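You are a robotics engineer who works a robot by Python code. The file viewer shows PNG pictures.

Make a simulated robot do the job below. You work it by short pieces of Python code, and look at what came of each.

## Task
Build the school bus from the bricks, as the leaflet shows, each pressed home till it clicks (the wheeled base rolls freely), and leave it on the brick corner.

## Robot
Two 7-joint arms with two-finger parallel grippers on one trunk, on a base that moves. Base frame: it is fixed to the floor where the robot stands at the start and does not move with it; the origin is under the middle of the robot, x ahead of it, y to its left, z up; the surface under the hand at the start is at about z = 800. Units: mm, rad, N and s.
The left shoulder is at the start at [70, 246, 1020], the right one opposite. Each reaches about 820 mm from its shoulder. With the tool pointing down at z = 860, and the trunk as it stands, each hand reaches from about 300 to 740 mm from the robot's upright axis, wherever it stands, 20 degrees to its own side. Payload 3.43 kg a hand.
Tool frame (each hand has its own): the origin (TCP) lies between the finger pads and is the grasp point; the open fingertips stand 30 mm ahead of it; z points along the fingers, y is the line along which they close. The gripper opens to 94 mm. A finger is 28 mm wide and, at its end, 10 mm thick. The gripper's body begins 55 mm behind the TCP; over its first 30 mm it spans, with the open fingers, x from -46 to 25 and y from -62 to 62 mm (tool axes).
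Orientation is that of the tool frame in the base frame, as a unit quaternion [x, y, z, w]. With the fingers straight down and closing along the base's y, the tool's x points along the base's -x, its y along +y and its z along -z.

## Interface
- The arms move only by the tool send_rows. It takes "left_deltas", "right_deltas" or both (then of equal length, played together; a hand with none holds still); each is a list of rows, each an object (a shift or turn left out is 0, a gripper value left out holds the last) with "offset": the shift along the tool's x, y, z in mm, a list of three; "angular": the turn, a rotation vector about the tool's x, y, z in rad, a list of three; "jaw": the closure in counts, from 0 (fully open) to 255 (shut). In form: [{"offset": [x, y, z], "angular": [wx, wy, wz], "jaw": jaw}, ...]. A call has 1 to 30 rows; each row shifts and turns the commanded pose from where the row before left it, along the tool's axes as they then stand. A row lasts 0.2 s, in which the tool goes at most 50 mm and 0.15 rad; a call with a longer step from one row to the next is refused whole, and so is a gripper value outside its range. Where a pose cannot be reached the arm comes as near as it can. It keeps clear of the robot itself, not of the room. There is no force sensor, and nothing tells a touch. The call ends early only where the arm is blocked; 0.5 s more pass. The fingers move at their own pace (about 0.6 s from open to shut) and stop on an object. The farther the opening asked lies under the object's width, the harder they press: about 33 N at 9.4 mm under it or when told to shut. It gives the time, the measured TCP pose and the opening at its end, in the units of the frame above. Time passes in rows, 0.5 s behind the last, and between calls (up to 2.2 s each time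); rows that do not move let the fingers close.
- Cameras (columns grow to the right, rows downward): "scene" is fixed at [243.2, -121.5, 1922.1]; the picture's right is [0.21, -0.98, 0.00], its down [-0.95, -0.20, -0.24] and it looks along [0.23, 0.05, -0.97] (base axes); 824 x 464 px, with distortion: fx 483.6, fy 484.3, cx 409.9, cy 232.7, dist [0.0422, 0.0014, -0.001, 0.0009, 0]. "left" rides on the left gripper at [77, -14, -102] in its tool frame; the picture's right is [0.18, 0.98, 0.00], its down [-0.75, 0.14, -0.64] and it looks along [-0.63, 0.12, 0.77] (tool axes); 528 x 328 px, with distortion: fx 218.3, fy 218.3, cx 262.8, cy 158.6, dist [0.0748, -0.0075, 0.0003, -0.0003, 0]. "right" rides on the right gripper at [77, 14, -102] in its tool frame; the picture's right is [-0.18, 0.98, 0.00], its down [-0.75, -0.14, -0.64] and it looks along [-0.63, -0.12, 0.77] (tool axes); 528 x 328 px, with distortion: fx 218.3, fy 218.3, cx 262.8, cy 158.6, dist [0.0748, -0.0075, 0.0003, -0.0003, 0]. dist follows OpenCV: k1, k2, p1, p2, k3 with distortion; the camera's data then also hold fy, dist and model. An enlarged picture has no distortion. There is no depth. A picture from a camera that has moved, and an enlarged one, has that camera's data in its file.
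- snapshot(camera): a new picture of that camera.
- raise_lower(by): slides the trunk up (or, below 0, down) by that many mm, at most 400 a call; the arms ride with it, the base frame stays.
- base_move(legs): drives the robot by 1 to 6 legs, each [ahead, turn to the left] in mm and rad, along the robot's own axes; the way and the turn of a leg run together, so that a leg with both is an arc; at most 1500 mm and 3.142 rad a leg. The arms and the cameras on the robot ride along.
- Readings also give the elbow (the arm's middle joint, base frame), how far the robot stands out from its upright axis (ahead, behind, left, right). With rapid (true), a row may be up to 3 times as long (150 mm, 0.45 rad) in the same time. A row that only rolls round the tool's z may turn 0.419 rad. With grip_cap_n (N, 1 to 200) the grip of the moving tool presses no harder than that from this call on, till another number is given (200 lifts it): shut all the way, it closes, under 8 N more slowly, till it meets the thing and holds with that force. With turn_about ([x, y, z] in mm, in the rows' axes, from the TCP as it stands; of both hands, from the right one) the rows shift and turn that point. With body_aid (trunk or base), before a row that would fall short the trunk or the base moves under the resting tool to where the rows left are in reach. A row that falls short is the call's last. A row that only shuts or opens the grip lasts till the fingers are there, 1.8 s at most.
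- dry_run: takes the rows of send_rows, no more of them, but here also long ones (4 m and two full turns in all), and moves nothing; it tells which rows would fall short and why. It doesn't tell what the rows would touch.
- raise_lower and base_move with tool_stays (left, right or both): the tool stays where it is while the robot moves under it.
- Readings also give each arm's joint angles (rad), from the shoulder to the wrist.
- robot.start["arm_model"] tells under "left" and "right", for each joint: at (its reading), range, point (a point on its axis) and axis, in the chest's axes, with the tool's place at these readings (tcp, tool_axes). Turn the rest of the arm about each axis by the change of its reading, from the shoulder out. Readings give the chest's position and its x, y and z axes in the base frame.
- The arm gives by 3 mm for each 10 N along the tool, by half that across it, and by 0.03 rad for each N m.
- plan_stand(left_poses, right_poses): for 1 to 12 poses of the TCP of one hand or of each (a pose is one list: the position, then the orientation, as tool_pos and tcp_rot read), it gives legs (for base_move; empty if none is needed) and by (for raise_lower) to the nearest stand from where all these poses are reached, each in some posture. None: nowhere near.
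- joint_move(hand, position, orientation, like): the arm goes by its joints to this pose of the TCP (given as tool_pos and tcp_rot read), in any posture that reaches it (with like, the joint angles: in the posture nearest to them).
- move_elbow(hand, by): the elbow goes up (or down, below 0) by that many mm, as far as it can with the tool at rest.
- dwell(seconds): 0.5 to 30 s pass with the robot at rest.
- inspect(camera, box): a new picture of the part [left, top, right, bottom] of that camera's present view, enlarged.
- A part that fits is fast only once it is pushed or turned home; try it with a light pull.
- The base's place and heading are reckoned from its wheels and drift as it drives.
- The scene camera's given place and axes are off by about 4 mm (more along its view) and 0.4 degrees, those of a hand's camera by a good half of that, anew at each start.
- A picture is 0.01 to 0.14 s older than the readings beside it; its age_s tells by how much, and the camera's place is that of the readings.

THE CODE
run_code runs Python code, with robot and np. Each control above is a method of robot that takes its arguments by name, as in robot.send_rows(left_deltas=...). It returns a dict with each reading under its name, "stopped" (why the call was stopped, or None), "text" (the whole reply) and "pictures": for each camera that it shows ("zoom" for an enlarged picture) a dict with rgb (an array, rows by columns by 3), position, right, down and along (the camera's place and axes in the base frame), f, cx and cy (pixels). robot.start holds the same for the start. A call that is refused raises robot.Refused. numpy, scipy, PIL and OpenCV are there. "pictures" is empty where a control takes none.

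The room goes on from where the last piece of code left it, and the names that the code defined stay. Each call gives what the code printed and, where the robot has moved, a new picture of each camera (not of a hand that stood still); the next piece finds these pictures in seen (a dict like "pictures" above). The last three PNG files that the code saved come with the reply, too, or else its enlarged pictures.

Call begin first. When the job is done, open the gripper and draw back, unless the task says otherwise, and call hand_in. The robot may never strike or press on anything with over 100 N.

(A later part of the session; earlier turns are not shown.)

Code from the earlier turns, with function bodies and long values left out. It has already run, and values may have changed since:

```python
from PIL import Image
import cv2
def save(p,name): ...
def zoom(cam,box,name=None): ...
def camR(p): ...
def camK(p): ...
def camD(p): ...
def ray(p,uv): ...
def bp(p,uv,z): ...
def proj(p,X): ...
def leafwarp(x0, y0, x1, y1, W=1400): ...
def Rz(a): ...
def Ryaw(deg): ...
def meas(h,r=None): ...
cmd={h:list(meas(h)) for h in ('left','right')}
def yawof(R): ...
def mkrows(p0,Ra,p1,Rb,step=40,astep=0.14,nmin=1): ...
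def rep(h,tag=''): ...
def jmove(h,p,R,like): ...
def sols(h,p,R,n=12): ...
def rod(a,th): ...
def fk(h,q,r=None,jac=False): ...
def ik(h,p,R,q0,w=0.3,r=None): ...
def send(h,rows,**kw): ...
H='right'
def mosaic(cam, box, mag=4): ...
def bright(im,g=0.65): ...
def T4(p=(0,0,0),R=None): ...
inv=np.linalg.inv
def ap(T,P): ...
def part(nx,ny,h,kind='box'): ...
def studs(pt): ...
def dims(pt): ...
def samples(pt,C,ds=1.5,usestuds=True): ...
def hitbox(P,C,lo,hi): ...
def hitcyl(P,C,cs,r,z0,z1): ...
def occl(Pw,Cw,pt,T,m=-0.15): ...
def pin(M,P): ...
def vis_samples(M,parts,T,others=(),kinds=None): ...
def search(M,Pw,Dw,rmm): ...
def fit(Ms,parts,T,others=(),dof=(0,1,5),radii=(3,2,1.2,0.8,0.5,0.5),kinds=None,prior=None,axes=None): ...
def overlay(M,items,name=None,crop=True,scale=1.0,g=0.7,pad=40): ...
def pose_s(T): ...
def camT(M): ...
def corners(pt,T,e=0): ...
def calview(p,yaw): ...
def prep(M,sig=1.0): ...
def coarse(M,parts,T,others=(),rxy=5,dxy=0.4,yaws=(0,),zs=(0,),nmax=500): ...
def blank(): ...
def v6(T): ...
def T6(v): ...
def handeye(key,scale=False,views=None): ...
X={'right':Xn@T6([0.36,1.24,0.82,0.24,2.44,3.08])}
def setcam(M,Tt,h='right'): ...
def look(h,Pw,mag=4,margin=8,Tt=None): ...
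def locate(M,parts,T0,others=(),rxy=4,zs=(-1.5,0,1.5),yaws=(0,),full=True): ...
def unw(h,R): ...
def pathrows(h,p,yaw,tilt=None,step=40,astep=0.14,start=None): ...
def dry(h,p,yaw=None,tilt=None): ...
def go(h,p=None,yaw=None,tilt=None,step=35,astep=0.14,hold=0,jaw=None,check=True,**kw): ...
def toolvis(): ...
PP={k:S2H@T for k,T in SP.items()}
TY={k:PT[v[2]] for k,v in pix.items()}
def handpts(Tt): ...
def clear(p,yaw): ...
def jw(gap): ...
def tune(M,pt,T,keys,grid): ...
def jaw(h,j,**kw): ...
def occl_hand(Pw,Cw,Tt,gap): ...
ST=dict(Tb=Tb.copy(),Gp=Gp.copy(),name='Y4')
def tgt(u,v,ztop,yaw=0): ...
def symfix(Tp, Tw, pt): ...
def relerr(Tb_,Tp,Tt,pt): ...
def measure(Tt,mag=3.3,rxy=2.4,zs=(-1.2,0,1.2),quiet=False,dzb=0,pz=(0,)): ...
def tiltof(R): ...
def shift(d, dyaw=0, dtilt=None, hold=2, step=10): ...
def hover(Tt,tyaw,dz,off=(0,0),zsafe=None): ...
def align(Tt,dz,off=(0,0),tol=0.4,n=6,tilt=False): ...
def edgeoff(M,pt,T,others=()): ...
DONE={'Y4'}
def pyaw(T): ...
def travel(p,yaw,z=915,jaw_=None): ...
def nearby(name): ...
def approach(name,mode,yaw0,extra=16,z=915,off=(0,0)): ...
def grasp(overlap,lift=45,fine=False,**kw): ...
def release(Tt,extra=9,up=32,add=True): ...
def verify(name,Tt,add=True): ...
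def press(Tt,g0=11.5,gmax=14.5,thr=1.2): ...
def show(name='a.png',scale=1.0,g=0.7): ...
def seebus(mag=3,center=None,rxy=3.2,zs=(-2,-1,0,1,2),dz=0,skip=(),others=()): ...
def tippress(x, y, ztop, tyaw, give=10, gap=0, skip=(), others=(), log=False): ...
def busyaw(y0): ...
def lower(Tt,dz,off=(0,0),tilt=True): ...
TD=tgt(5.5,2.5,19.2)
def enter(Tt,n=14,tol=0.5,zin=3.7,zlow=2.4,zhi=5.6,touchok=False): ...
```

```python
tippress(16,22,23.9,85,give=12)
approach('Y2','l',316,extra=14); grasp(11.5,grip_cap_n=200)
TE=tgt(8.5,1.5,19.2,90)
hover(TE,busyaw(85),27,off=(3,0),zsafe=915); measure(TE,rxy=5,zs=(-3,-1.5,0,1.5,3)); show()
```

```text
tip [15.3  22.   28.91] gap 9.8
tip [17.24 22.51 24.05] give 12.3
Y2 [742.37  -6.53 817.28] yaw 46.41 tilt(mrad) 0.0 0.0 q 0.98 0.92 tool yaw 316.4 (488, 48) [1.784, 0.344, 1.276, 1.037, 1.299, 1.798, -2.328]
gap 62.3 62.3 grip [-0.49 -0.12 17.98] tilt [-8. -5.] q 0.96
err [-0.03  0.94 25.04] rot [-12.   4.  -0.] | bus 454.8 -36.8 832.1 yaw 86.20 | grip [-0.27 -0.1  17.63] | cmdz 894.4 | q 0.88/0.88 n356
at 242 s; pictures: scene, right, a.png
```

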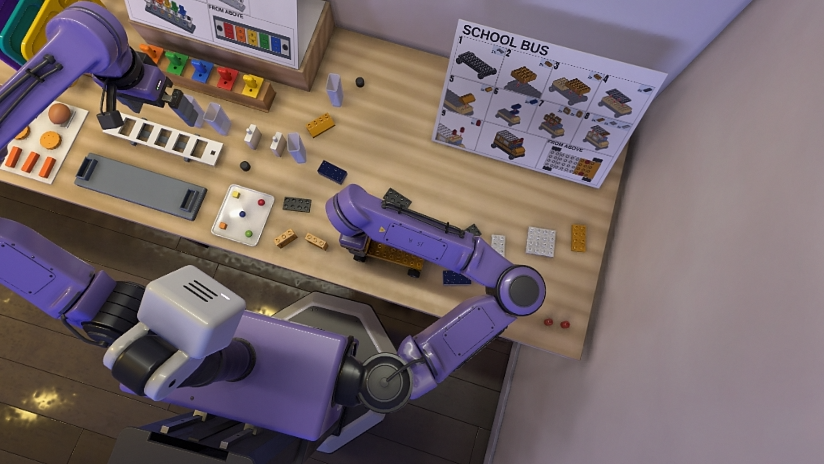

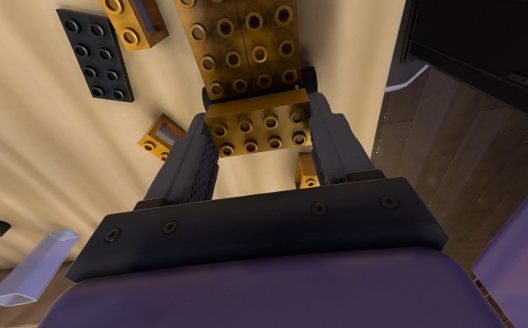

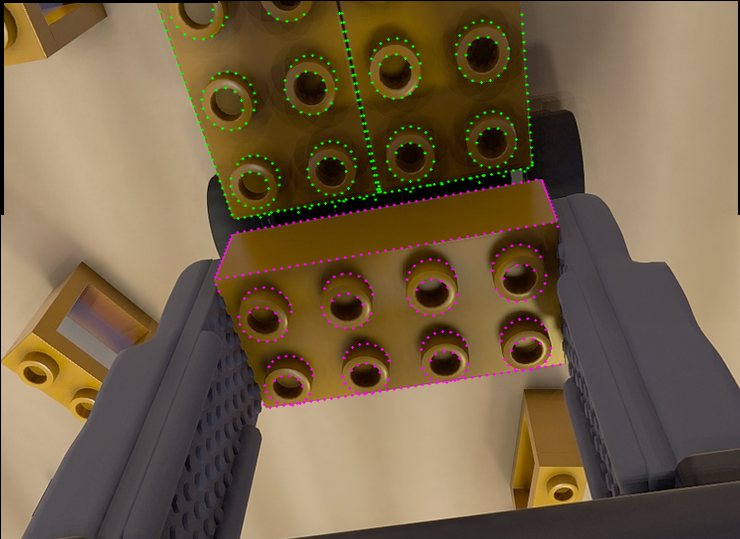

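```python
def press(Tt,g0=11.5,gmax=14,thr=1.2,firm=12.5):
    b=ST['err']; assert b[2]<3.8 and np.abs(b[:2]).max()<0.8,'not entered'
    zb=ST['zfree']; want=g0
    for i in range(4):
        give=zb-ST['Tb'][2,3]; dz=want-give+(0.9 if i==0 else 0)
        shift([0,0,-dz],step=2.5); b,rv=measure(Tt,dzb=-dz+2,zs=(-3,-2,-1,0,1,2,3),pz=(-2,-1,0,1))
        if b[2]<thr or want>=gmax or not ST['ok']: break
        want=min(gmax,want+1.5)
    give=zb-ST['Tb'][2,3]
    if b[2]<thr and give<firm-0.7:
        dz=firm-give; shift([0,0,-dz],step=2.5); b,rv=measure(Tt,dzb=-dz,zs=(-2,-1,0,1,2),pz=(-1,0,1)); give=zb-ST['Tb'][2,3]
    print('   clicked' if b[2]<thr else '   NOT clicked','give %.1f'%give)
    shift([0,0,give-0.5],hold=1,step=5); ST['Tb'][2,3]+=give-0.5
    return b[2]<thr
lower(TE,12,(2.2,0)); lower(TE,6.2,(0.3,0),tilt=False)
ok=enter(TE) and press(TE)
if ok: release(TE,extra=8)
show()
```

```text
err [ 5.13 -1.28 12.16] rot [-6. -7.  0.] | bus 453.4 -39.7 832.0 yaw 86.14 | grip [-0.38 -0.18 17.85] | cmdz 881.4 | q 0.88/0.87 n333
err [0.   0.59 8.19] rot [ 14. -14.   8.] | bus 453.7 -39.8 831.0 yaw 85.92 | grip [-0.1  -0.08 17.45] | cmdz 875.4 | q 0.88/0.85 n319
err [0.17 0.73 5.6 ] rot [ 13. -13.  -0.] | bus 454.3 -40.0 831.5 yaw 85.96 | grip [-0.12 -0.08 17.49] | cmdz 873.4 | q 0.88/0.83 n328
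err [0.19 0.72 5.68] rot [ 14. -13.  -1.] | bus 454.9 -40.2 831.4 yaw 85.96 | grip [-0.14 -0.09 17.52] | cmdz 873.4 | q 0.88/0.84 n328
err [ 0.02 -0.81  5.32] rot [ 10. -15.  -2.] | bus 454.1 -40.0 831.7 yaw 86.01 | grip [-0.23 -0.12 17.66] | cmdz 873.4 | q 0.89/0.85 n328
err [-0.02  0.22  5.33] rot [ 13. -16.  -0.] | bus 454.3 -40.0 831.8 yaw 85.95 | grip [-0.19 -0.1  17.58] | cmdz 873.4 | q 0.88/0.84 n328
err [0.25 0.07 4.2 ] rot [ 12. -13.  -1.] | bus 454.2 -40.3 830.7 yaw 85.99 | grip [-0.2  -0.1  17.58] | cmdz 871.2 | q 0.88/0.86 n328
err [0.32 0.08 3.72] rot [ 11. -13.  -0.] | bus 454.2 -40.3 829.7 yaw 85.94 | grip [-0.29 -0.11 17.71] | cmdz 870.0 | q 0.88/0.85 n328
err [0.28 0.02 3.53] rot [  7. -12.  -1.] | bus 454.1 -40.3 828.8 yaw 85.92 | grip [-0.26 -0.12 17.67] | cmdz 868.8 | q 0.89/0.85 n328
err [0.24 0.11 0.44] rot [  4. -20.   2.] | bus 454.1 -40.3 822.9 yaw 85.92 | grip [-0.08 -0.09 17.46] | cmdz 859.4 | q 0.91/0.83 n336
err [0.17 0.12 0.41] rot [  4. -16.   1.] | bus 454.1 -40.3 819.2 yaw 85.94 | grip [-0.05 -0.07 17.4 ] | cmdz 855.8 | q 0.91/0.82 n337
   clicked give 12.6
verify Y2 [-0.12  0.21  0.57] [  8. -11.   0.] q 0.88/0.92 [454.06 -40.32 832.09] yaw 85.93 tilt(mrad) -1.9 -0.8
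at 255 s; pictures: scene, right, a.png
```

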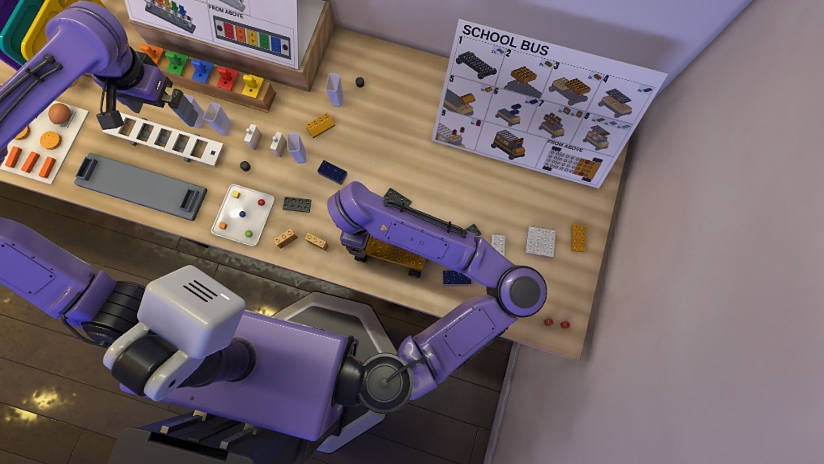

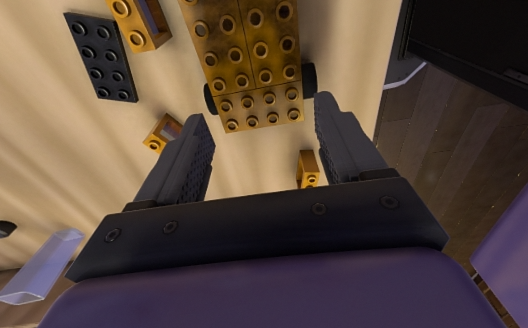

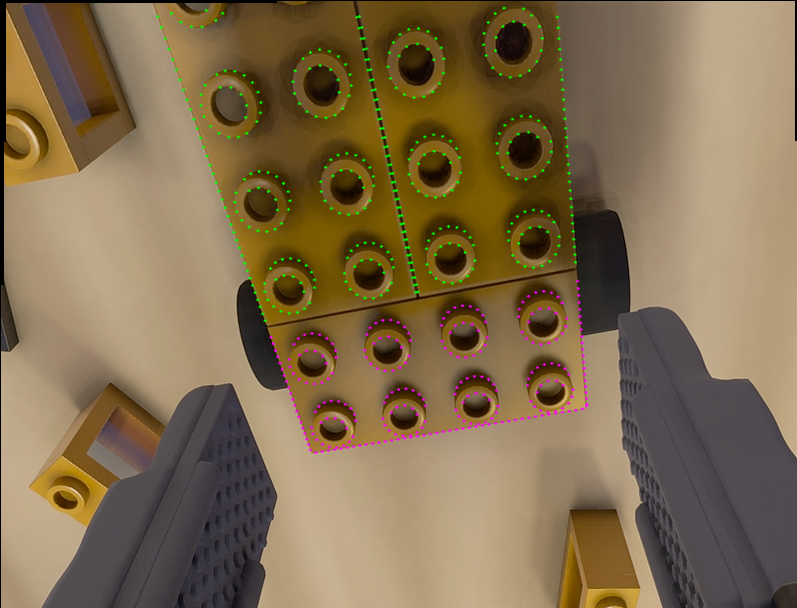

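```python
def sidelook(target,yaw,tiltdeg=28,dist=190,ang=38,mag=6,half=(45,20),z=None,name='a.png',go_=True):
    # target in the bus frame is put on the ray 'ang' degrees off the tool axis
    Pw=ap(ST['Tb'],target); R=Ryaw(yaw); tv=-R[:,1]*np.radians(tiltdeg)*-1
    Rt=cv2.Rodrigues(tv)[0]@R
    if (Rt@[77,14,-102])[2]>(R@[77,14,-102])[2]: tv=-tv; Rt=cv2.Rodrigues(tv)[0]@R
    d=np.array([-np.sin(np.radians(ang)),-0.1,np.cos(np.radians(ang))]); d/=np.linalg.norm(d)
    p=Pw-Rt@(X[H][:3,3]+d*dist); hp=handpts(T4(p,Rt)); hb=ap(inv(ST['Tb']),hp)
    print('tcp',p,'lowest hand point',hp[:,2].min().round(),'tips in bus frame',hb[-4:].round().tolist())
    return p,tv,Pw
def sideshot(p,tv,yaw,zsafe,pts,mag=6,name='a.png',g=0.6):
    go(H,[*cmd[H][0][:2],max(zsafe,cmd[H][0][2])]); go(H,[p[0],p[1],max(zsafe,p[2])],yaw,tilt=tv,jaw=0); go(H,p,step=15,hold=3)
    M=look(H,ap(ST['Tb'],pts),mag,margin=6); Image.fromarray(bright(M['rgb'],g)).save(name); ST['sideM']=M; return M
p,tv,Pw=sidelook([70,0,0],busyaw(265),tiltdeg=28,dist=210,ang=33)
M=sideshot(p,tv,busyaw(265),925,[[80,y,z] for y in(-36,36) for z in(-12,26)])
```

```text
tcp [469.11  97.58 879.64] lowest hand point 847.0 tips in bus frame [[112.0, 53.0, 28.0], [112.0, -63.0, 27.0], [137.0, 53.0, 14.0], [137.0, -63.0, 14.0]]
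at 263 s; pictures: scene, right, a.png
```

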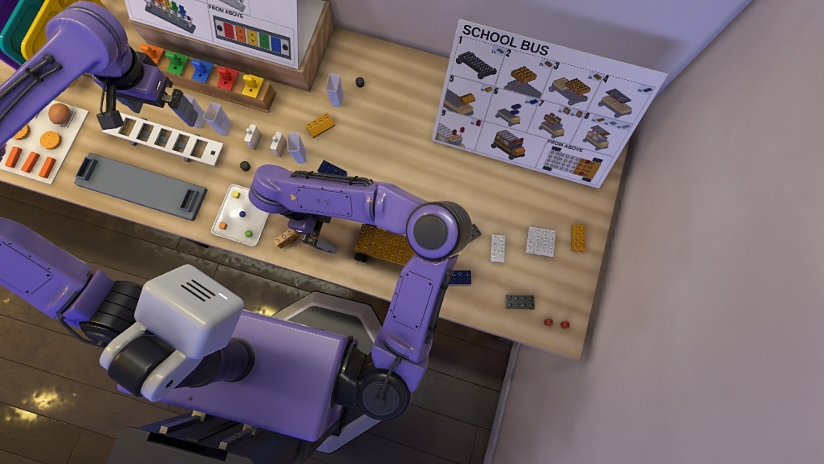

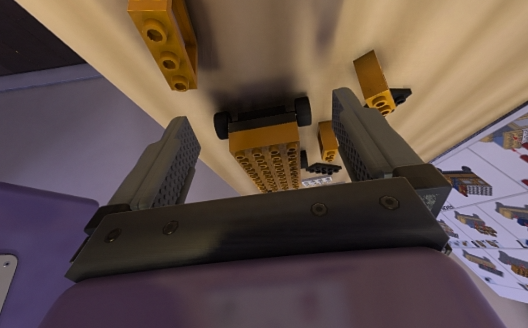

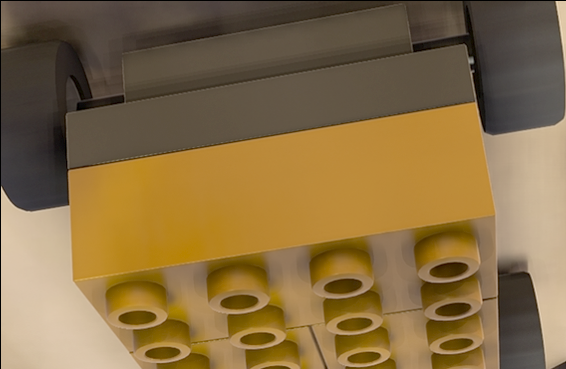

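```python
go(H,cmd[H][0]+[0,-20,50],step=20); go(H,[480,20,930],265,tilt=[0,0,0])
approach('K2','w',136,extra=8); ST['width']=25.2
grasp(-0.8,lift=25,fine=True,grip_cap_n=20)
TP1=tgt(3.5,0.5,25.6)
hover(TP1,busyaw(85),14,zsafe=925); measure(TP1,rxy=5,zs=(-3,-1.5,0,1.5,3)); show()
```

```text
K2 [ 525.47 -204.42  805.79] yaw 135.62 tilt(mrad) 0.0 0.0 q 0.86 0.83 tool yaw 135.6 (252, 165) [1.929, 1.421, 1.239, 2.105, 1.018, 1.899, 0.799]
   fine [ 0.88 -0.65  0.66]
   fine [-0.6   1.06 -0.19]
gap 25.1 25.1 grip [-1.27 -0.16 31.79] tilt [9. 2.] q 0.77
err [ 0.5   0.09 15.06] rot [ -1. -10.   6.] | bus 454.3 -40.7 830.8 yaw 85.61 | grip [-1.32 -0.2  32.  ] | cmdz 903.5 | q 0.86/0.79 n564
at 278 s; pictures: scene, right, a.png
```

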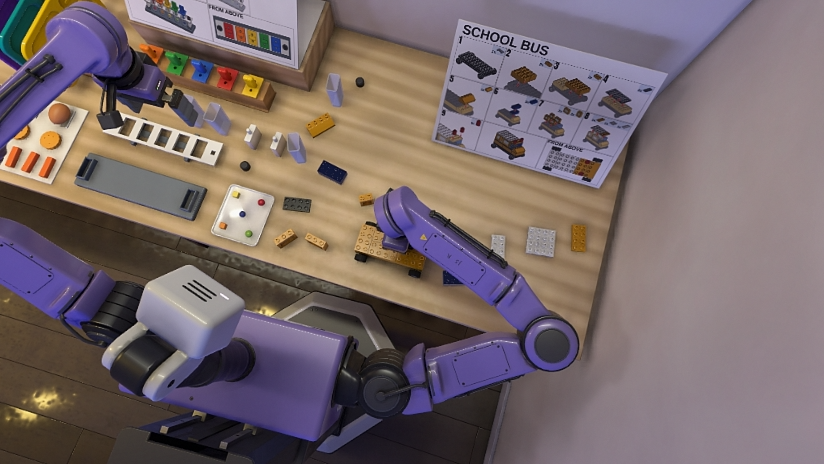

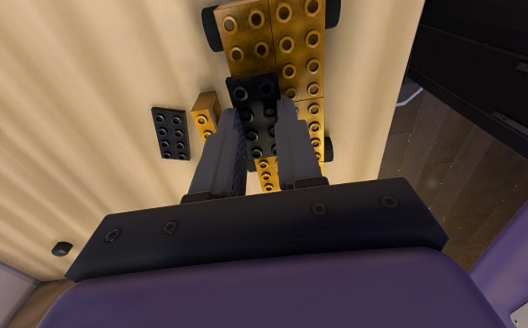

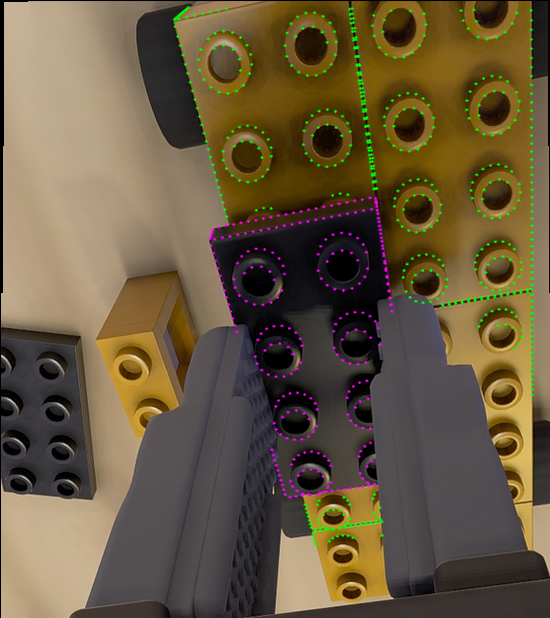

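```python
lower(TP1,6.4)
ok=enter(TP1) and press(TP1)
if ok: release(TP1,extra=7,up=24)
show()
```

```text
err [ 0.47 -0.5   6.09] rot [-4. -2. -2.] | bus 453.6 -41.1 831.1 yaw 85.75 | grip [-1.34 -0.21 32.02] | cmdz 894.8 | q 0.88/0.80 n490
err [ 0.47 -0.63  3.96] rot [-4. -3. -2.] | bus 453.5 -41.2 831.1 yaw 85.73 | grip [-1.3  -0.19 31.96] | cmdz 892.6 | q 0.87/0.81 n467
err [-0.42 -0.26  5.27] rot [-7. -3. -0.] | bus 453.5 -40.4 831.1 yaw 85.77 | grip [-1.51 -0.28 32.33] | cmdz 894.3 | q 0.89/0.80 n538
err [-0.38 -0.33  3.31] rot [-5. -1. -0.] | bus 453.4 -40.5 831.0 yaw 85.74 | grip [-1.41 -0.24 32.18] | cmdz 892.1 | q 0.88/0.76 n484
err [-0.31 -0.22  2.92] rot [ -6. -13.  -1.] | bus 453.4 -40.7 819.3 yaw 85.79 | grip [-1.41 -0.25 32.  ] | cmdz 879.8 | q 0.88/0.81 n481
err [-0.25 -0.21  2.9 ] rot [ -5. -14.  -1.] | bus 453.4 -40.7 818.2 yaw 85.78 | grip [-1.41 -0.26 31.92] | cmdz 878.6 | q 0.87/0.84 n483
err [ 0.74 -0.23 -1.25] rot [-11. -12.   2.] | bus 453.5 -41.6 821.2 yaw 85.65 | grip [-1.48 -0.28 32.  ] | cmdz 877.5 | q 0.89/0.90 n451
err [ 0.74 -0.25 -1.26] rot [-11. -11.   1.] | bus 453.5 -41.6 818.6 yaw 85.64 | grip [-1.48 -0.29 31.98] | cmdz 874.9 | q 0.88/0.91 n451
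   clicked give 12.5
verify K2 [ 0.07 -0.02 -0.19] [-4. -4. -2.] q 0.85/0.81 [454.68 -41.22 831.14] yaw 85.56 tilt(mrad) -6.6 2.8
at 288 s; pictures: scene, right, a.png
```

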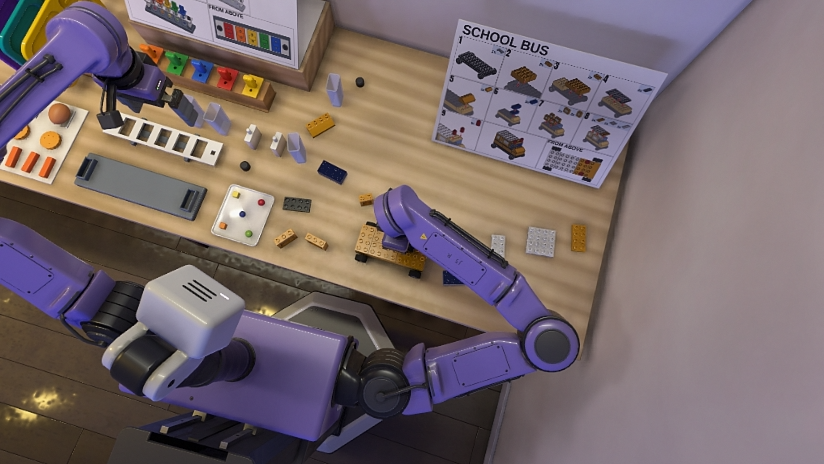

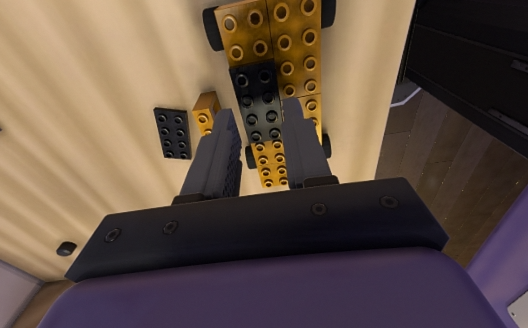

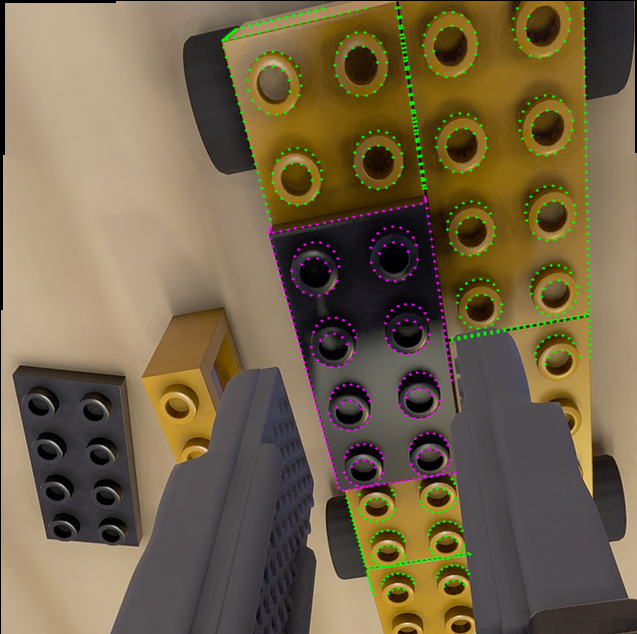

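```python
approach('K3','l',191,extra=8); ST['width']=57.2
grasp(-0.8,lift=25,fine=True,grip_cap_n=20)
TP2=tgt(3.5,2.5,25.6)
hover(TP2,busyaw(175),15,off=(0,2),zsafe=925); measure(TP2,rxy=5,zs=(-3,-1.5,0,1.5,3)); show()
```

```text
K3 [ 398.94 -350.35  807.08] yaw 100.98 tilt(mrad) 0.0 0.0 q 0.87 0.82 tool yaw 191.0 (119, 249) [1.784, 2.054, 1.459, 2.204, 0.831, 2.089, -0.775]
   fine [ 0.29 -0.34 -0.98]
   fine [ 0.35 -0.01  0.64]
   fine [-0.74 -0.14 -0.3 ]
gap 56.9 56.9 grip [-0.56 -0.17 32.02] tilt [3. 1.] q 0.78
err [ 0.08 -1.21 14.62] rot [-1. -1. -2.] | bus 451.3 -40.8 831.3 yaw 85.65 | grip [-0.49 -0.23 32.21] | cmdz 903.8 | q 0.90/0.74 n1083
at 302 s; pictures: scene, right, a.png
```

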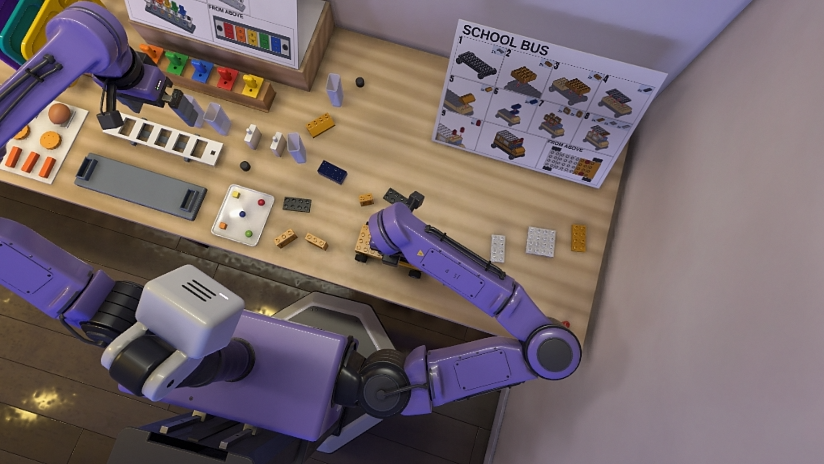

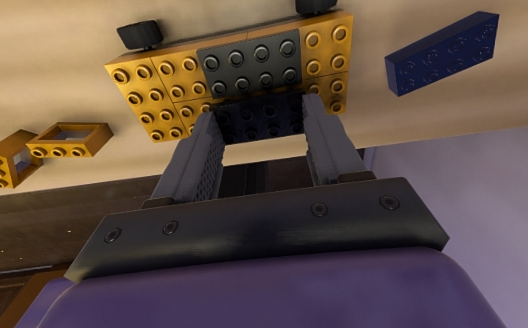

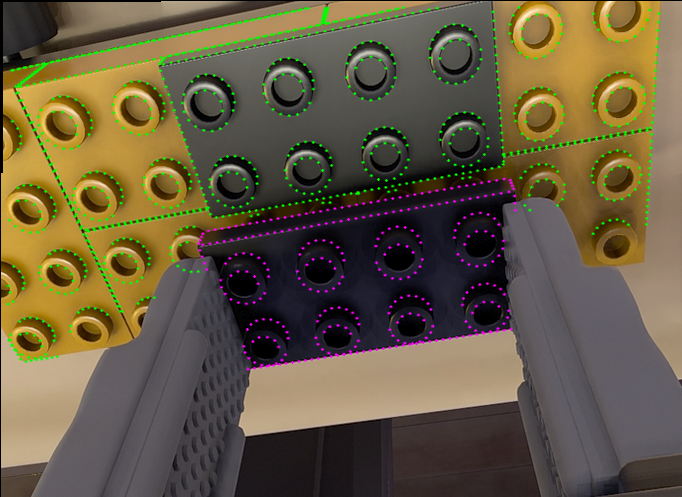

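```python
def enter(Tt,n=16,tol=0.5,zin=3.7,zlow=2.4,zhi=5.6,aim=(0,0),touchok=False):
    for i in range(n):
        b,rv=ST['err'].copy(),ST['rv']; assert ST['ok'],'poor fit'
        e0=np.abs(b[:2]).max(); b[:2]-=aim
        exy=np.abs(b[:2]).max(); yawok=abs(rv[2])<9; give=ST['zfree']-ST['Tb'][2,3]
        if b[2]<zin and e0<0.75: return True
        if touchok and give>1.3 and exy<tol+0.05: return True
        if exy<tol and yawok and give<(3 if b[2]<4.6 else 2):
            shift([0,0,max(zlow-b[2],-2.2) if b[2]>4.6 else -1.2],step=3)
        else:
            k=1.0 if exy>1.2 else 0.8
            if b[2]<4.7 or give>1.5: shift([0,0,max(0,zhi-b[2])+max(0,give)],hold=0)
            shift([-k*b[0],-k*b[1],min(0,zhi+0.6-b[2]) if give<1.5 else 0],-rv[2]/1000*(abs(rv[2])>4))
        b,rv=measure(Tt,zs=(-2,-1,0,1,2))
        if b[2]>zhi-0.7 and ST['Tb'][2,3]>ST['zfree']-1.3: ST['zfree']=0.5*(ST['zfree']+ST['Tb'][2,3])
    return False
lower(TP2,8.5,(0,1.5)); lower(TP2,5.6,(0,0.9),tilt=False)
ok=enter(TP2,aim=(0,0.15),zhi=5.4) and press(TP2,gmax=15)
if ok: release(TP2,extra=7,up=24)
show()
```

```text
err [0.03 2.8  6.81] rot [ 1.  0. -1.] | bus 452.5 -41.0 832.8 yaw 85.78 | grip [-0.58 -0.22 32.37] | cmdz 897.6 | q 0.93/0.74 n973
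err [ 0.51 -0.1   6.24] rot [-2. 10.  6.] | bus 451.9 -41.5 832.9 yaw 85.83 | grip [-0.09 -0.15 31.64] | cmdz 896.4 | q 0.91/0.72 n959
err [0.5  0.   6.24] rot [-2.  8.  5.] | bus 451.9 -42.0 832.6 yaw 85.51 | grip [-0.11 -0.15 31.65] | cmdz 896.2 | q 0.91/0.74 n987
err [ 0.5  -0.02  7.08] rot [-0. 10. -4.] | bus 451.6 -42.3 831.5 yaw 85.78 | grip [-0.14 -0.17 31.71] | cmdz 896.0 | q 0.91/0.74 n993
err [0.13 0.64 6.25] rot [-3. 15.  0.] | bus 452.3 -42.5 831.5 yaw 85.73 | grip [ 0.04 -0.12 31.45] | cmdz 894.9 | q 0.92/0.76 n1004
err [-0.83  0.17  4.14] rot [-3. 13. -0.] | bus 452.0 -41.5 831.5 yaw 85.74 | grip [ 0.07 -0.08 31.38] | cmdz 892.7 | q 0.92/0.79 n964
err [0.26 0.47 5.72] rot [-2. 11. -2.] | bus 452.1 -41.8 831.2 yaw 85.76 | grip [-0.09 -0.17 31.64] | cmdz 894.3 | q 0.91/0.78 n977
err [0.01 0.23 3.64] rot [-3. 14. -0.] | bus 452.0 -41.7 831.3 yaw 85.75 | grip [ 0.01 -0.12 31.46] | cmdz 892.1 | q 0.92/0.79 n960
err [ 0.02  0.01 -0.11] rot [-9.  5.  1.] | bus 451.7 -41.7 823.0 yaw 85.48 | grip [ 0.05 -0.11 31.26] | cmdz 879.9 | q 0.92/0.75 n948
err [ 0.05  0.11 -0.38] rot [-5.  1. -1.] | bus 451.7 -41.7 819.2 yaw 85.48 | grip [-0.06 -0.13 31.34] | cmdz 876.0 | q 0.92/0.71 n950
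   clicked give 12.3
verify K3 [ 0.04 -0.02 -0.12] [-2.  5.  2.] q 0.91/0.88 [452.95 -39.72 831.69] yaw 85.50 tilt(mrad) 2.3 -3.7
at 314 s; pictures: scene, right, a.png
```

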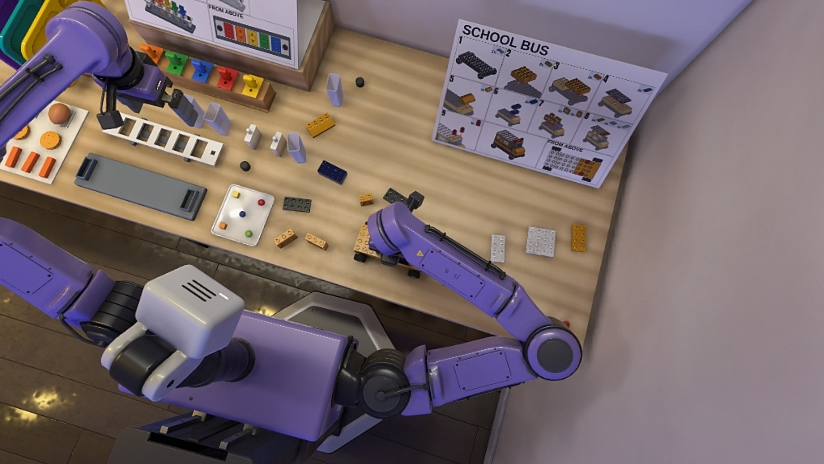

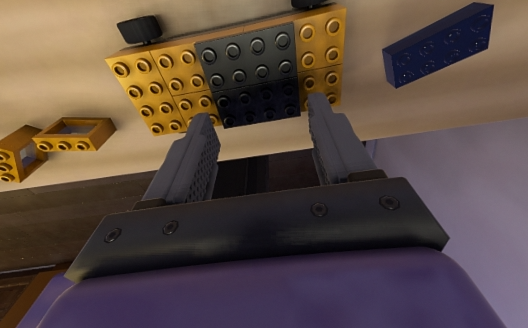

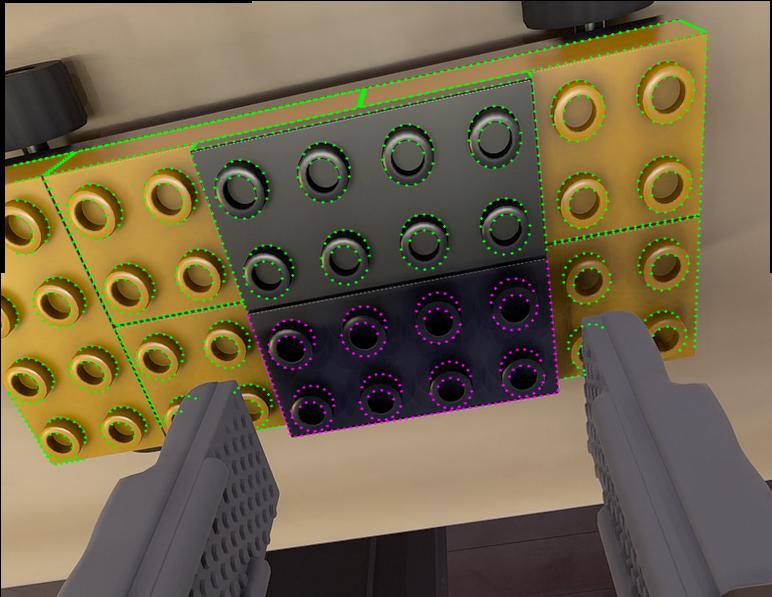

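```python
approach('K1','l',158,extra=8); ST['width']=57.2
grasp(-0.8,lift=25,fine=True,grip_cap_n=20)
TP0=tgt(0.5,1.5,25.6,90)
hover(TP0,busyaw(265),15,off=(-2,0),zsafe=925); measure(TP0,rxy=5,zs=(-3,-1.5,0,1.5,3))
lower(TP0,8.5,(-1.5,0)); lower(TP0,5.6,(-0.9,0),tilt=False)
ok=enter(TP0,aim=(-0.15,0),zhi=5.4); print(ok); show()
```

```text
K1 [575.11 -24.02 806.93] yaw 68.22 tilt(mrad) 0.0 0.0 q 0.78 0.74 tool yaw 158.2 (465, 132) [1.653, 0.843, 1.508, 1.934, 1.019, 1.878, 0.843]
   fine [ 0.5   1.07 -0.79]
   fine [ 0.63  0.83 -0.53]
   fine [-0.29 -0.31  0.34]
gap 62.8 62.8 grip [-0.22 -0.13 29.97] tilt [ 6. -2.] q 0.84
Traceback (most recent call last):
  File "code56", line 2, in <module>
    grasp(-0.8,lift=25,fine=True,grip_cap_n=20)
    ~~~~~^^^^^^^^^^^^^^^^^^^^^^^^^^^^^^^^^^^^^^
  File "code35", line 40, in grasp
    assert info['inl']>0.55 and abs(g-ST['width'])<4
           ^^^^^^^^^^^^^^^^^^^^^^^^^^^^^^^^^^^^^^^^^
AssertionError
at 322 s; pictures: scene, right, 1271_zoom.png, 1272_zoom.png, 1273_zoom.png
```

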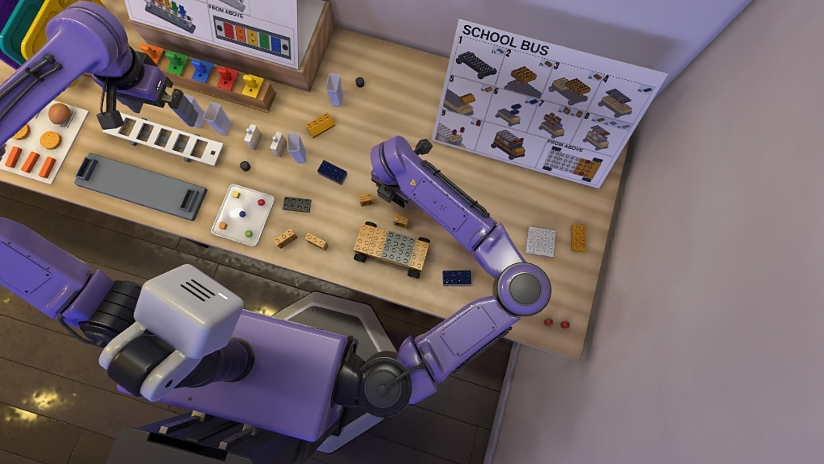

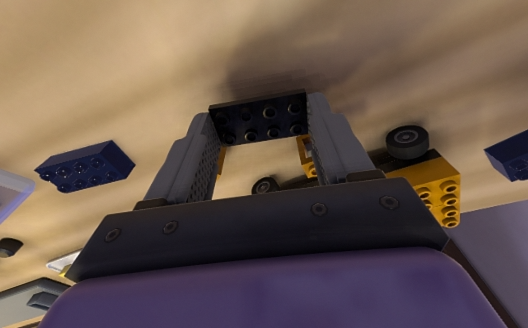

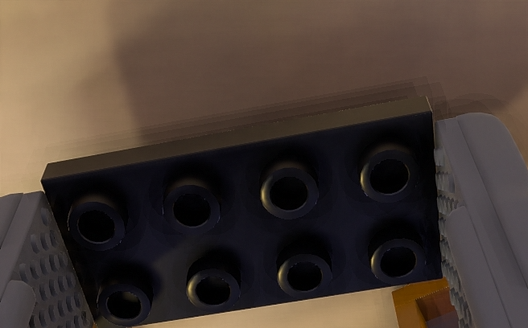

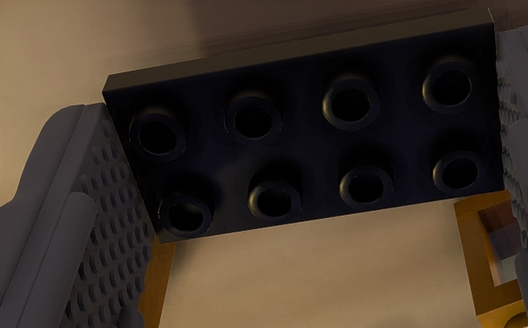

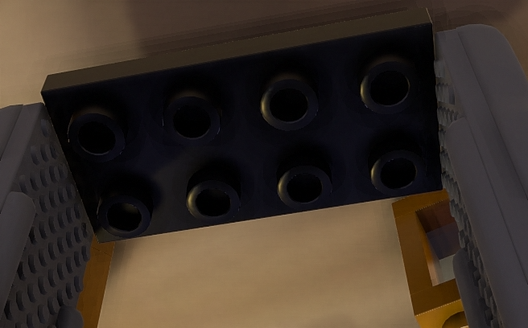

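```python
go(H,cmd[H][0]-[0,0,25],step=8,hold=1); jaw(H,jw(74)); DONE.discard('K1')
M=look(H,corners(TY['K1'],PP['K1'],8),4); T,i2=locate(M,TY['K1'],PP['K1'],nearby('K1'),rxy=3.2,full=False); PP['K1']=T; print(pose_s(T),i2['inl'])
ST['width']=63.6; ST['py']=pyaw(T)+90
grasp(3.6,lift=25,fine=True,grip_cap_n=200)
TP0=tgt(0.5,1.5,25.6,90)
hover(TP0,busyaw(265),15,off=(-2,0),zsafe=925); measure(TP0,rxy=5,zs=(-3,-1.5,0,1.5,3))
lower(TP0,8.5,(-1.5,0)); lower(TP0,5.6,(-0.9,0),tilt=False)
ok=enter(TP0,aim=(-0.15,0),zhi=5.4); print(ok); show()
```

```text
[575.75 -22.2  805.82] yaw 68.13 tilt(mrad) 0.0 0.0 0.7700831024930748
   fine [0.47 0.39 0.  ]
gap 62.9 63.1 grip [ 0.2  -0.19 26.36] tilt [4. 2.] q 0.81
err [-2.53  1.36 14.54] rot [ 2.  0. -4.] | bus 454.3 -39.2 832.2 yaw 85.59 | grip [ 0.52 -0.11 26.  ] | cmdz 898.6 | q 0.90/0.92 n374
err [-0.62 -0.78  9.  ] rot [ 8. -2.  2.] | bus 453.8 -40.0 831.7 yaw 85.43 | grip [ 0.56 -0.11 25.93] | cmdz 892.6 | q 0.91/0.92 n343
err [-0.97 -1.05  4.97] rot [ 6. -6.  3.] | bus 452.8 -39.8 832.3 yaw 85.38 | grip [ 0.62 -0.08 25.85] | cmdz 889.2 | q 0.91/0.95 n340
err [-0.87 -0.1   4.89] rot [ 8. -7.  2.] | bus 453.0 -39.2 832.5 yaw 85.35 | grip [ 0.69 -0.06 25.71] | cmdz 889.2 | q 0.91/0.96 n340
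err [ 0.18 -0.92  5.99] rot [4. 1. 3.] | bus 452.1 -39.5 831.7 yaw 85.33 | grip [ 0.62 -0.09 25.83] | cmdz 889.2 | q 0.89/0.95 n305
err [-0.33  0.16  5.71] rot [ 7. -3.  2.] | bus 452.5 -39.2 832.0 yaw 85.31 | grip [ 0.71 -0.06 25.67] | cmdz 889.2 | q 0.88/0.95 n300
err [-0.11  1.25  3.76] rot [ 4. -1.  4.] | bus 453.5 -39.6 831.7 yaw 85.34 | grip [ 0.66 -0.07 25.78] | cmdz 887.0 | q 0.87/0.95 n303
err [-0.83 -0.17  5.45] rot [ 9. -5.  2.] | bus 453.4 -39.0 831.7 yaw 85.38 | grip [ 0.67 -0.07 25.76] | cmdz 889.0 | q 0.90/0.96 n341
err [-0.74 -0.05  5.49] rot [ 8. -6.  2.] | bus 453.5 -38.5 831.7 yaw 85.35 | grip [ 0.68 -0.06 25.74] | cmdz 889.0 | q 0.90/0.96 n341
err [-0.1   0.16  5.52] rot [ 5. -2.  4.] | bus 453.6 -38.6 831.8 yaw 85.32 | grip [ 0.65 -0.08 25.78] | cmdz 889.0 | q 0.88/0.95 n302
err [-0.09  0.07  3.51] rot [7. 0. 3.] | bus 453.5 -38.6 831.7 yaw 85.38 | grip [ 0.65 -0.07 25.78] | cmdz 886.8 | q 0.89/0.96 n305
True
at 340 s; pictures: scene, right, a.png
```

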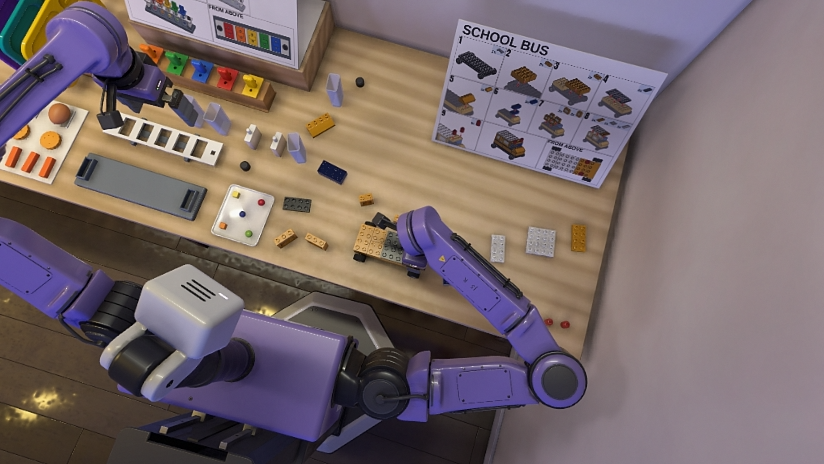

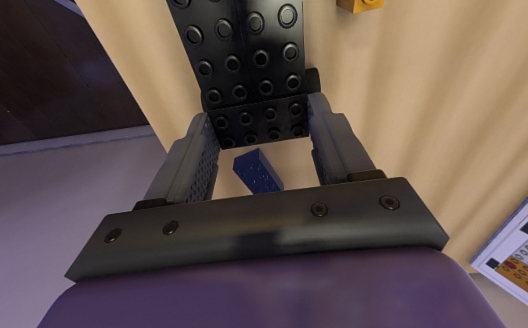

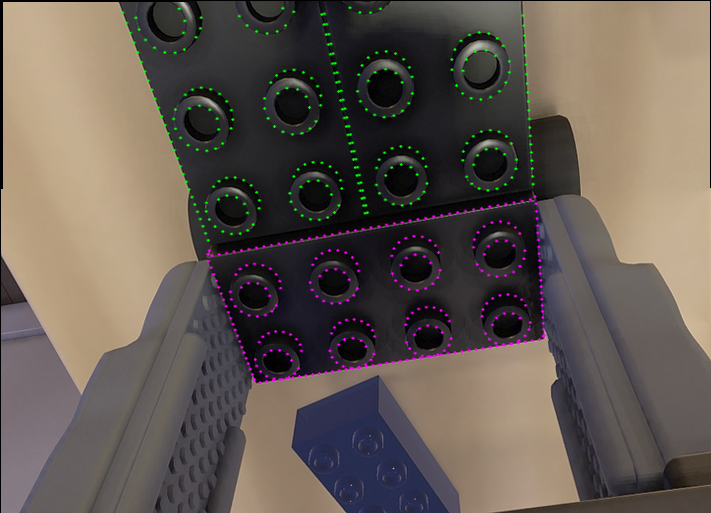

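```python
ok=press(TP0,gmax=15); assert ok
release(TP0,extra=8,up=26); show('b.png',0.8)
approach('K4','l',186,extra=10,z=930)
grasp(3.6,lift=30,fine=True)
TP3=tgt(6.5,1.5,25.6,90)
hover(TP3,busyaw(265),15,off=(2,0),zsafe=925); measure(TP3,rxy=5,zs=(-3,-1.5,0,1.5,3)); show()
```

```text
err [-0.14  0.07  0.03] rot [-1.  2. -2.] | bus 452.9 -38.4 823.0 yaw 85.79 | grip [ 0.74 -0.07 25.67] | cmdz 874.5 | q 0.91/0.96 n311
err [-0.07  0.09 -0.2 ] rot [ 6. -0. -2.] | bus 452.9 -38.5 819.7 yaw 85.81 | grip [ 0.81 -0.02 25.36] | cmdz 870.8 | q 0.88/0.95 n313
   clicked give 12.1
verify K1 [-0.21  0.11 -0.34] [ 8.  7. -1.] q 0.91/0.91 [453.16 -37.96 832.23] yaw 85.76 tilt(mrad) -8.1 -1.8
K4 [514.   207.13 804.27] yaw 96.17 tilt(mrad) 0.0 0.0 q 0.83 0.80 tool yaw 186.2 (690, 307) [1.665, 0.161, 1.529, 1.716, 1.068, 1.855, 0.833]
   fine [-0.81 -0.26 -0.28]
gap 63.0 63.0 grip [-0.91 -0.09 26.22] tilt [ 6. -2.] q 0.81
err [ 1.5  -1.58 18.28] rot [ 1. 17. -0.] | bus 451.3 -37.5 828.9 yaw 85.73 | grip [-0.95 -0.14 26.34] | cmdz 899.0 | q 0.91/0.90 n679
at 358 s; pictures: scene, right, b.png, a.png
```

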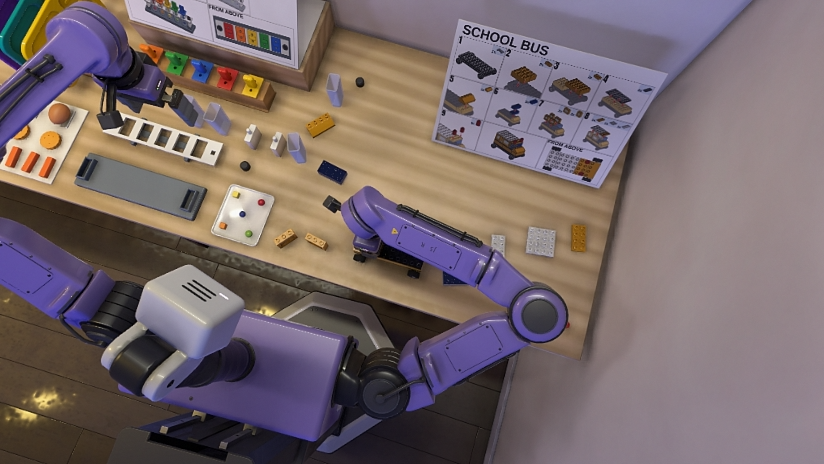

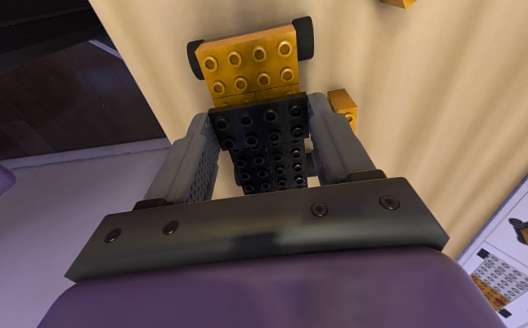

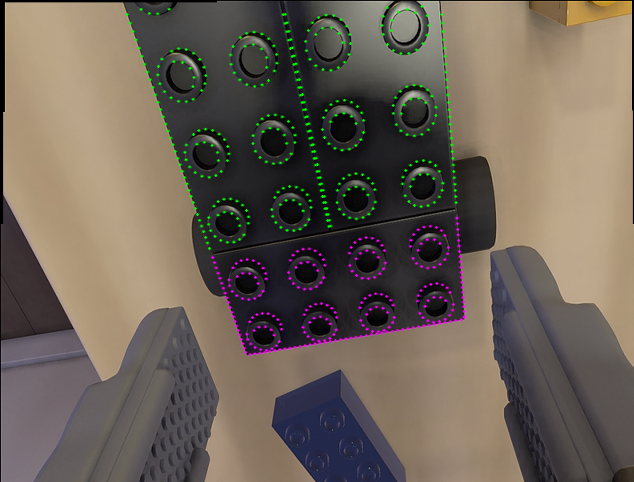

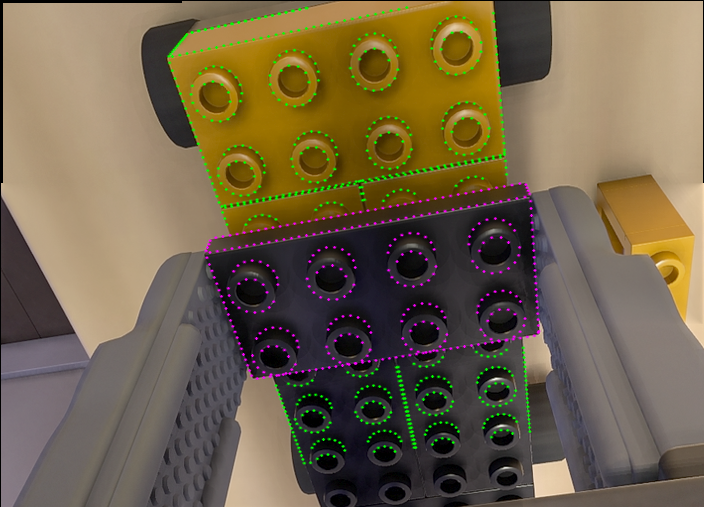

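```python
lower(TP3,9,(1.5,0)); lower(TP3,5.6,(0.9,0),tilt=False)
ok=enter(TP3,aim=(0.15,0),zhi=5.4) and press(TP3,gmax=15)
if ok: release(TP3,extra=8,up=26)
show()
```

```text
err [ 2.28 -0.2   7.54] rot [ 4. -2.  2.] | bus 451.3 -38.2 830.5 yaw 85.70 | grip [-0.87 -0.12 26.24] | cmdz 889.8 | q 0.91/0.92 n578
err [1.56 1.55 4.93] rot [ 8. -0. -1.] | bus 452.7 -39.2 830.9 yaw 85.62 | grip [-1.02 -0.14 26.45] | cmdz 887.8 | q 0.92/0.90 n554
err [0.03 0.   4.88] rot [ 6. -1.  0.] | bus 452.6 -38.9 831.1 yaw 85.55 | grip [-0.95 -0.13 26.35] | cmdz 887.8 | q 0.94/0.91 n628
err [-0.49  0.11  3.3 ] rot [ 6. -0. -0.] | bus 452.8 -38.5 830.4 yaw 85.57 | grip [-0.99 -0.12 26.42] | cmdz 885.6 | q 0.95/0.91 n621
err [-0.11  0.09  0.13] rot [  1. -17.  -2.] | bus 452.7 -38.6 822.1 yaw 85.69 | grip [-0.77 -0.11 26.17] | cmdz 873.9 | q 0.93/0.92 n537
err [-0.07  0.08 -0.04] rot [  2. -10.  -1.] | bus 452.7 -38.5 818.7 yaw 85.68 | grip [-0.72 -0.1  26.02] | cmdz 870.3 | q 0.94/0.94 n539
   clicked give 12.3
verify K4 [0.   0.07 0.06] [ 1. -9.  1.] q 0.86/0.91 [452.99 -38.34 830.17] yaw 85.62 tilt(mrad) 2.0 0.5
at 368 s; pictures: scene, right, a.png
```

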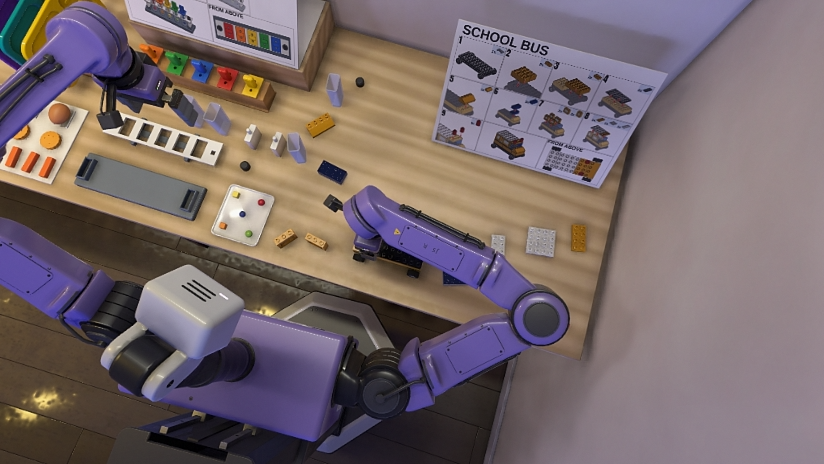

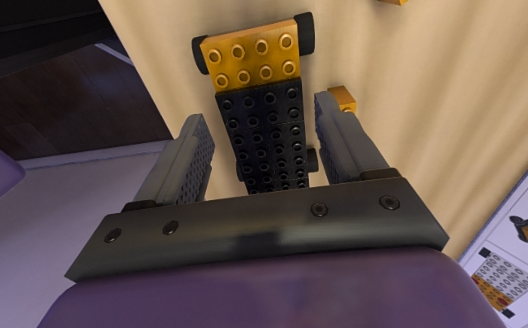

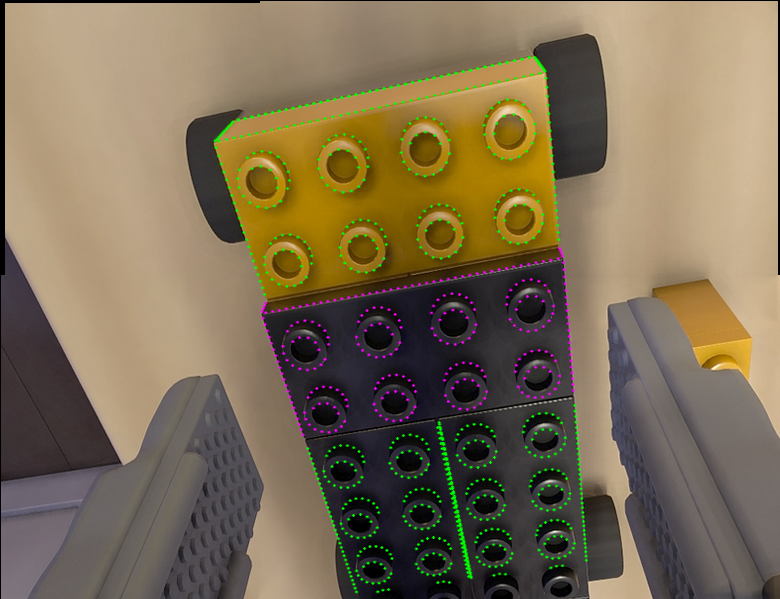

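```python
za=zoom('scene',[255,60,375,190]); zb=zoom('left',[105,30,205,130])
a=cv2.resize(bright(za['rgb']),None,fx=1,fy=1); Image.fromarray(a).save('a.png'); Image.fromarray(bright(zb['rgb'])).save('b.png'); print(za['rgb'].shape,zb['rgb'].shape)
```

```text
(460, 824, 3) (328, 528, 3)
at 368 s; pictures: a.png, b.png
```

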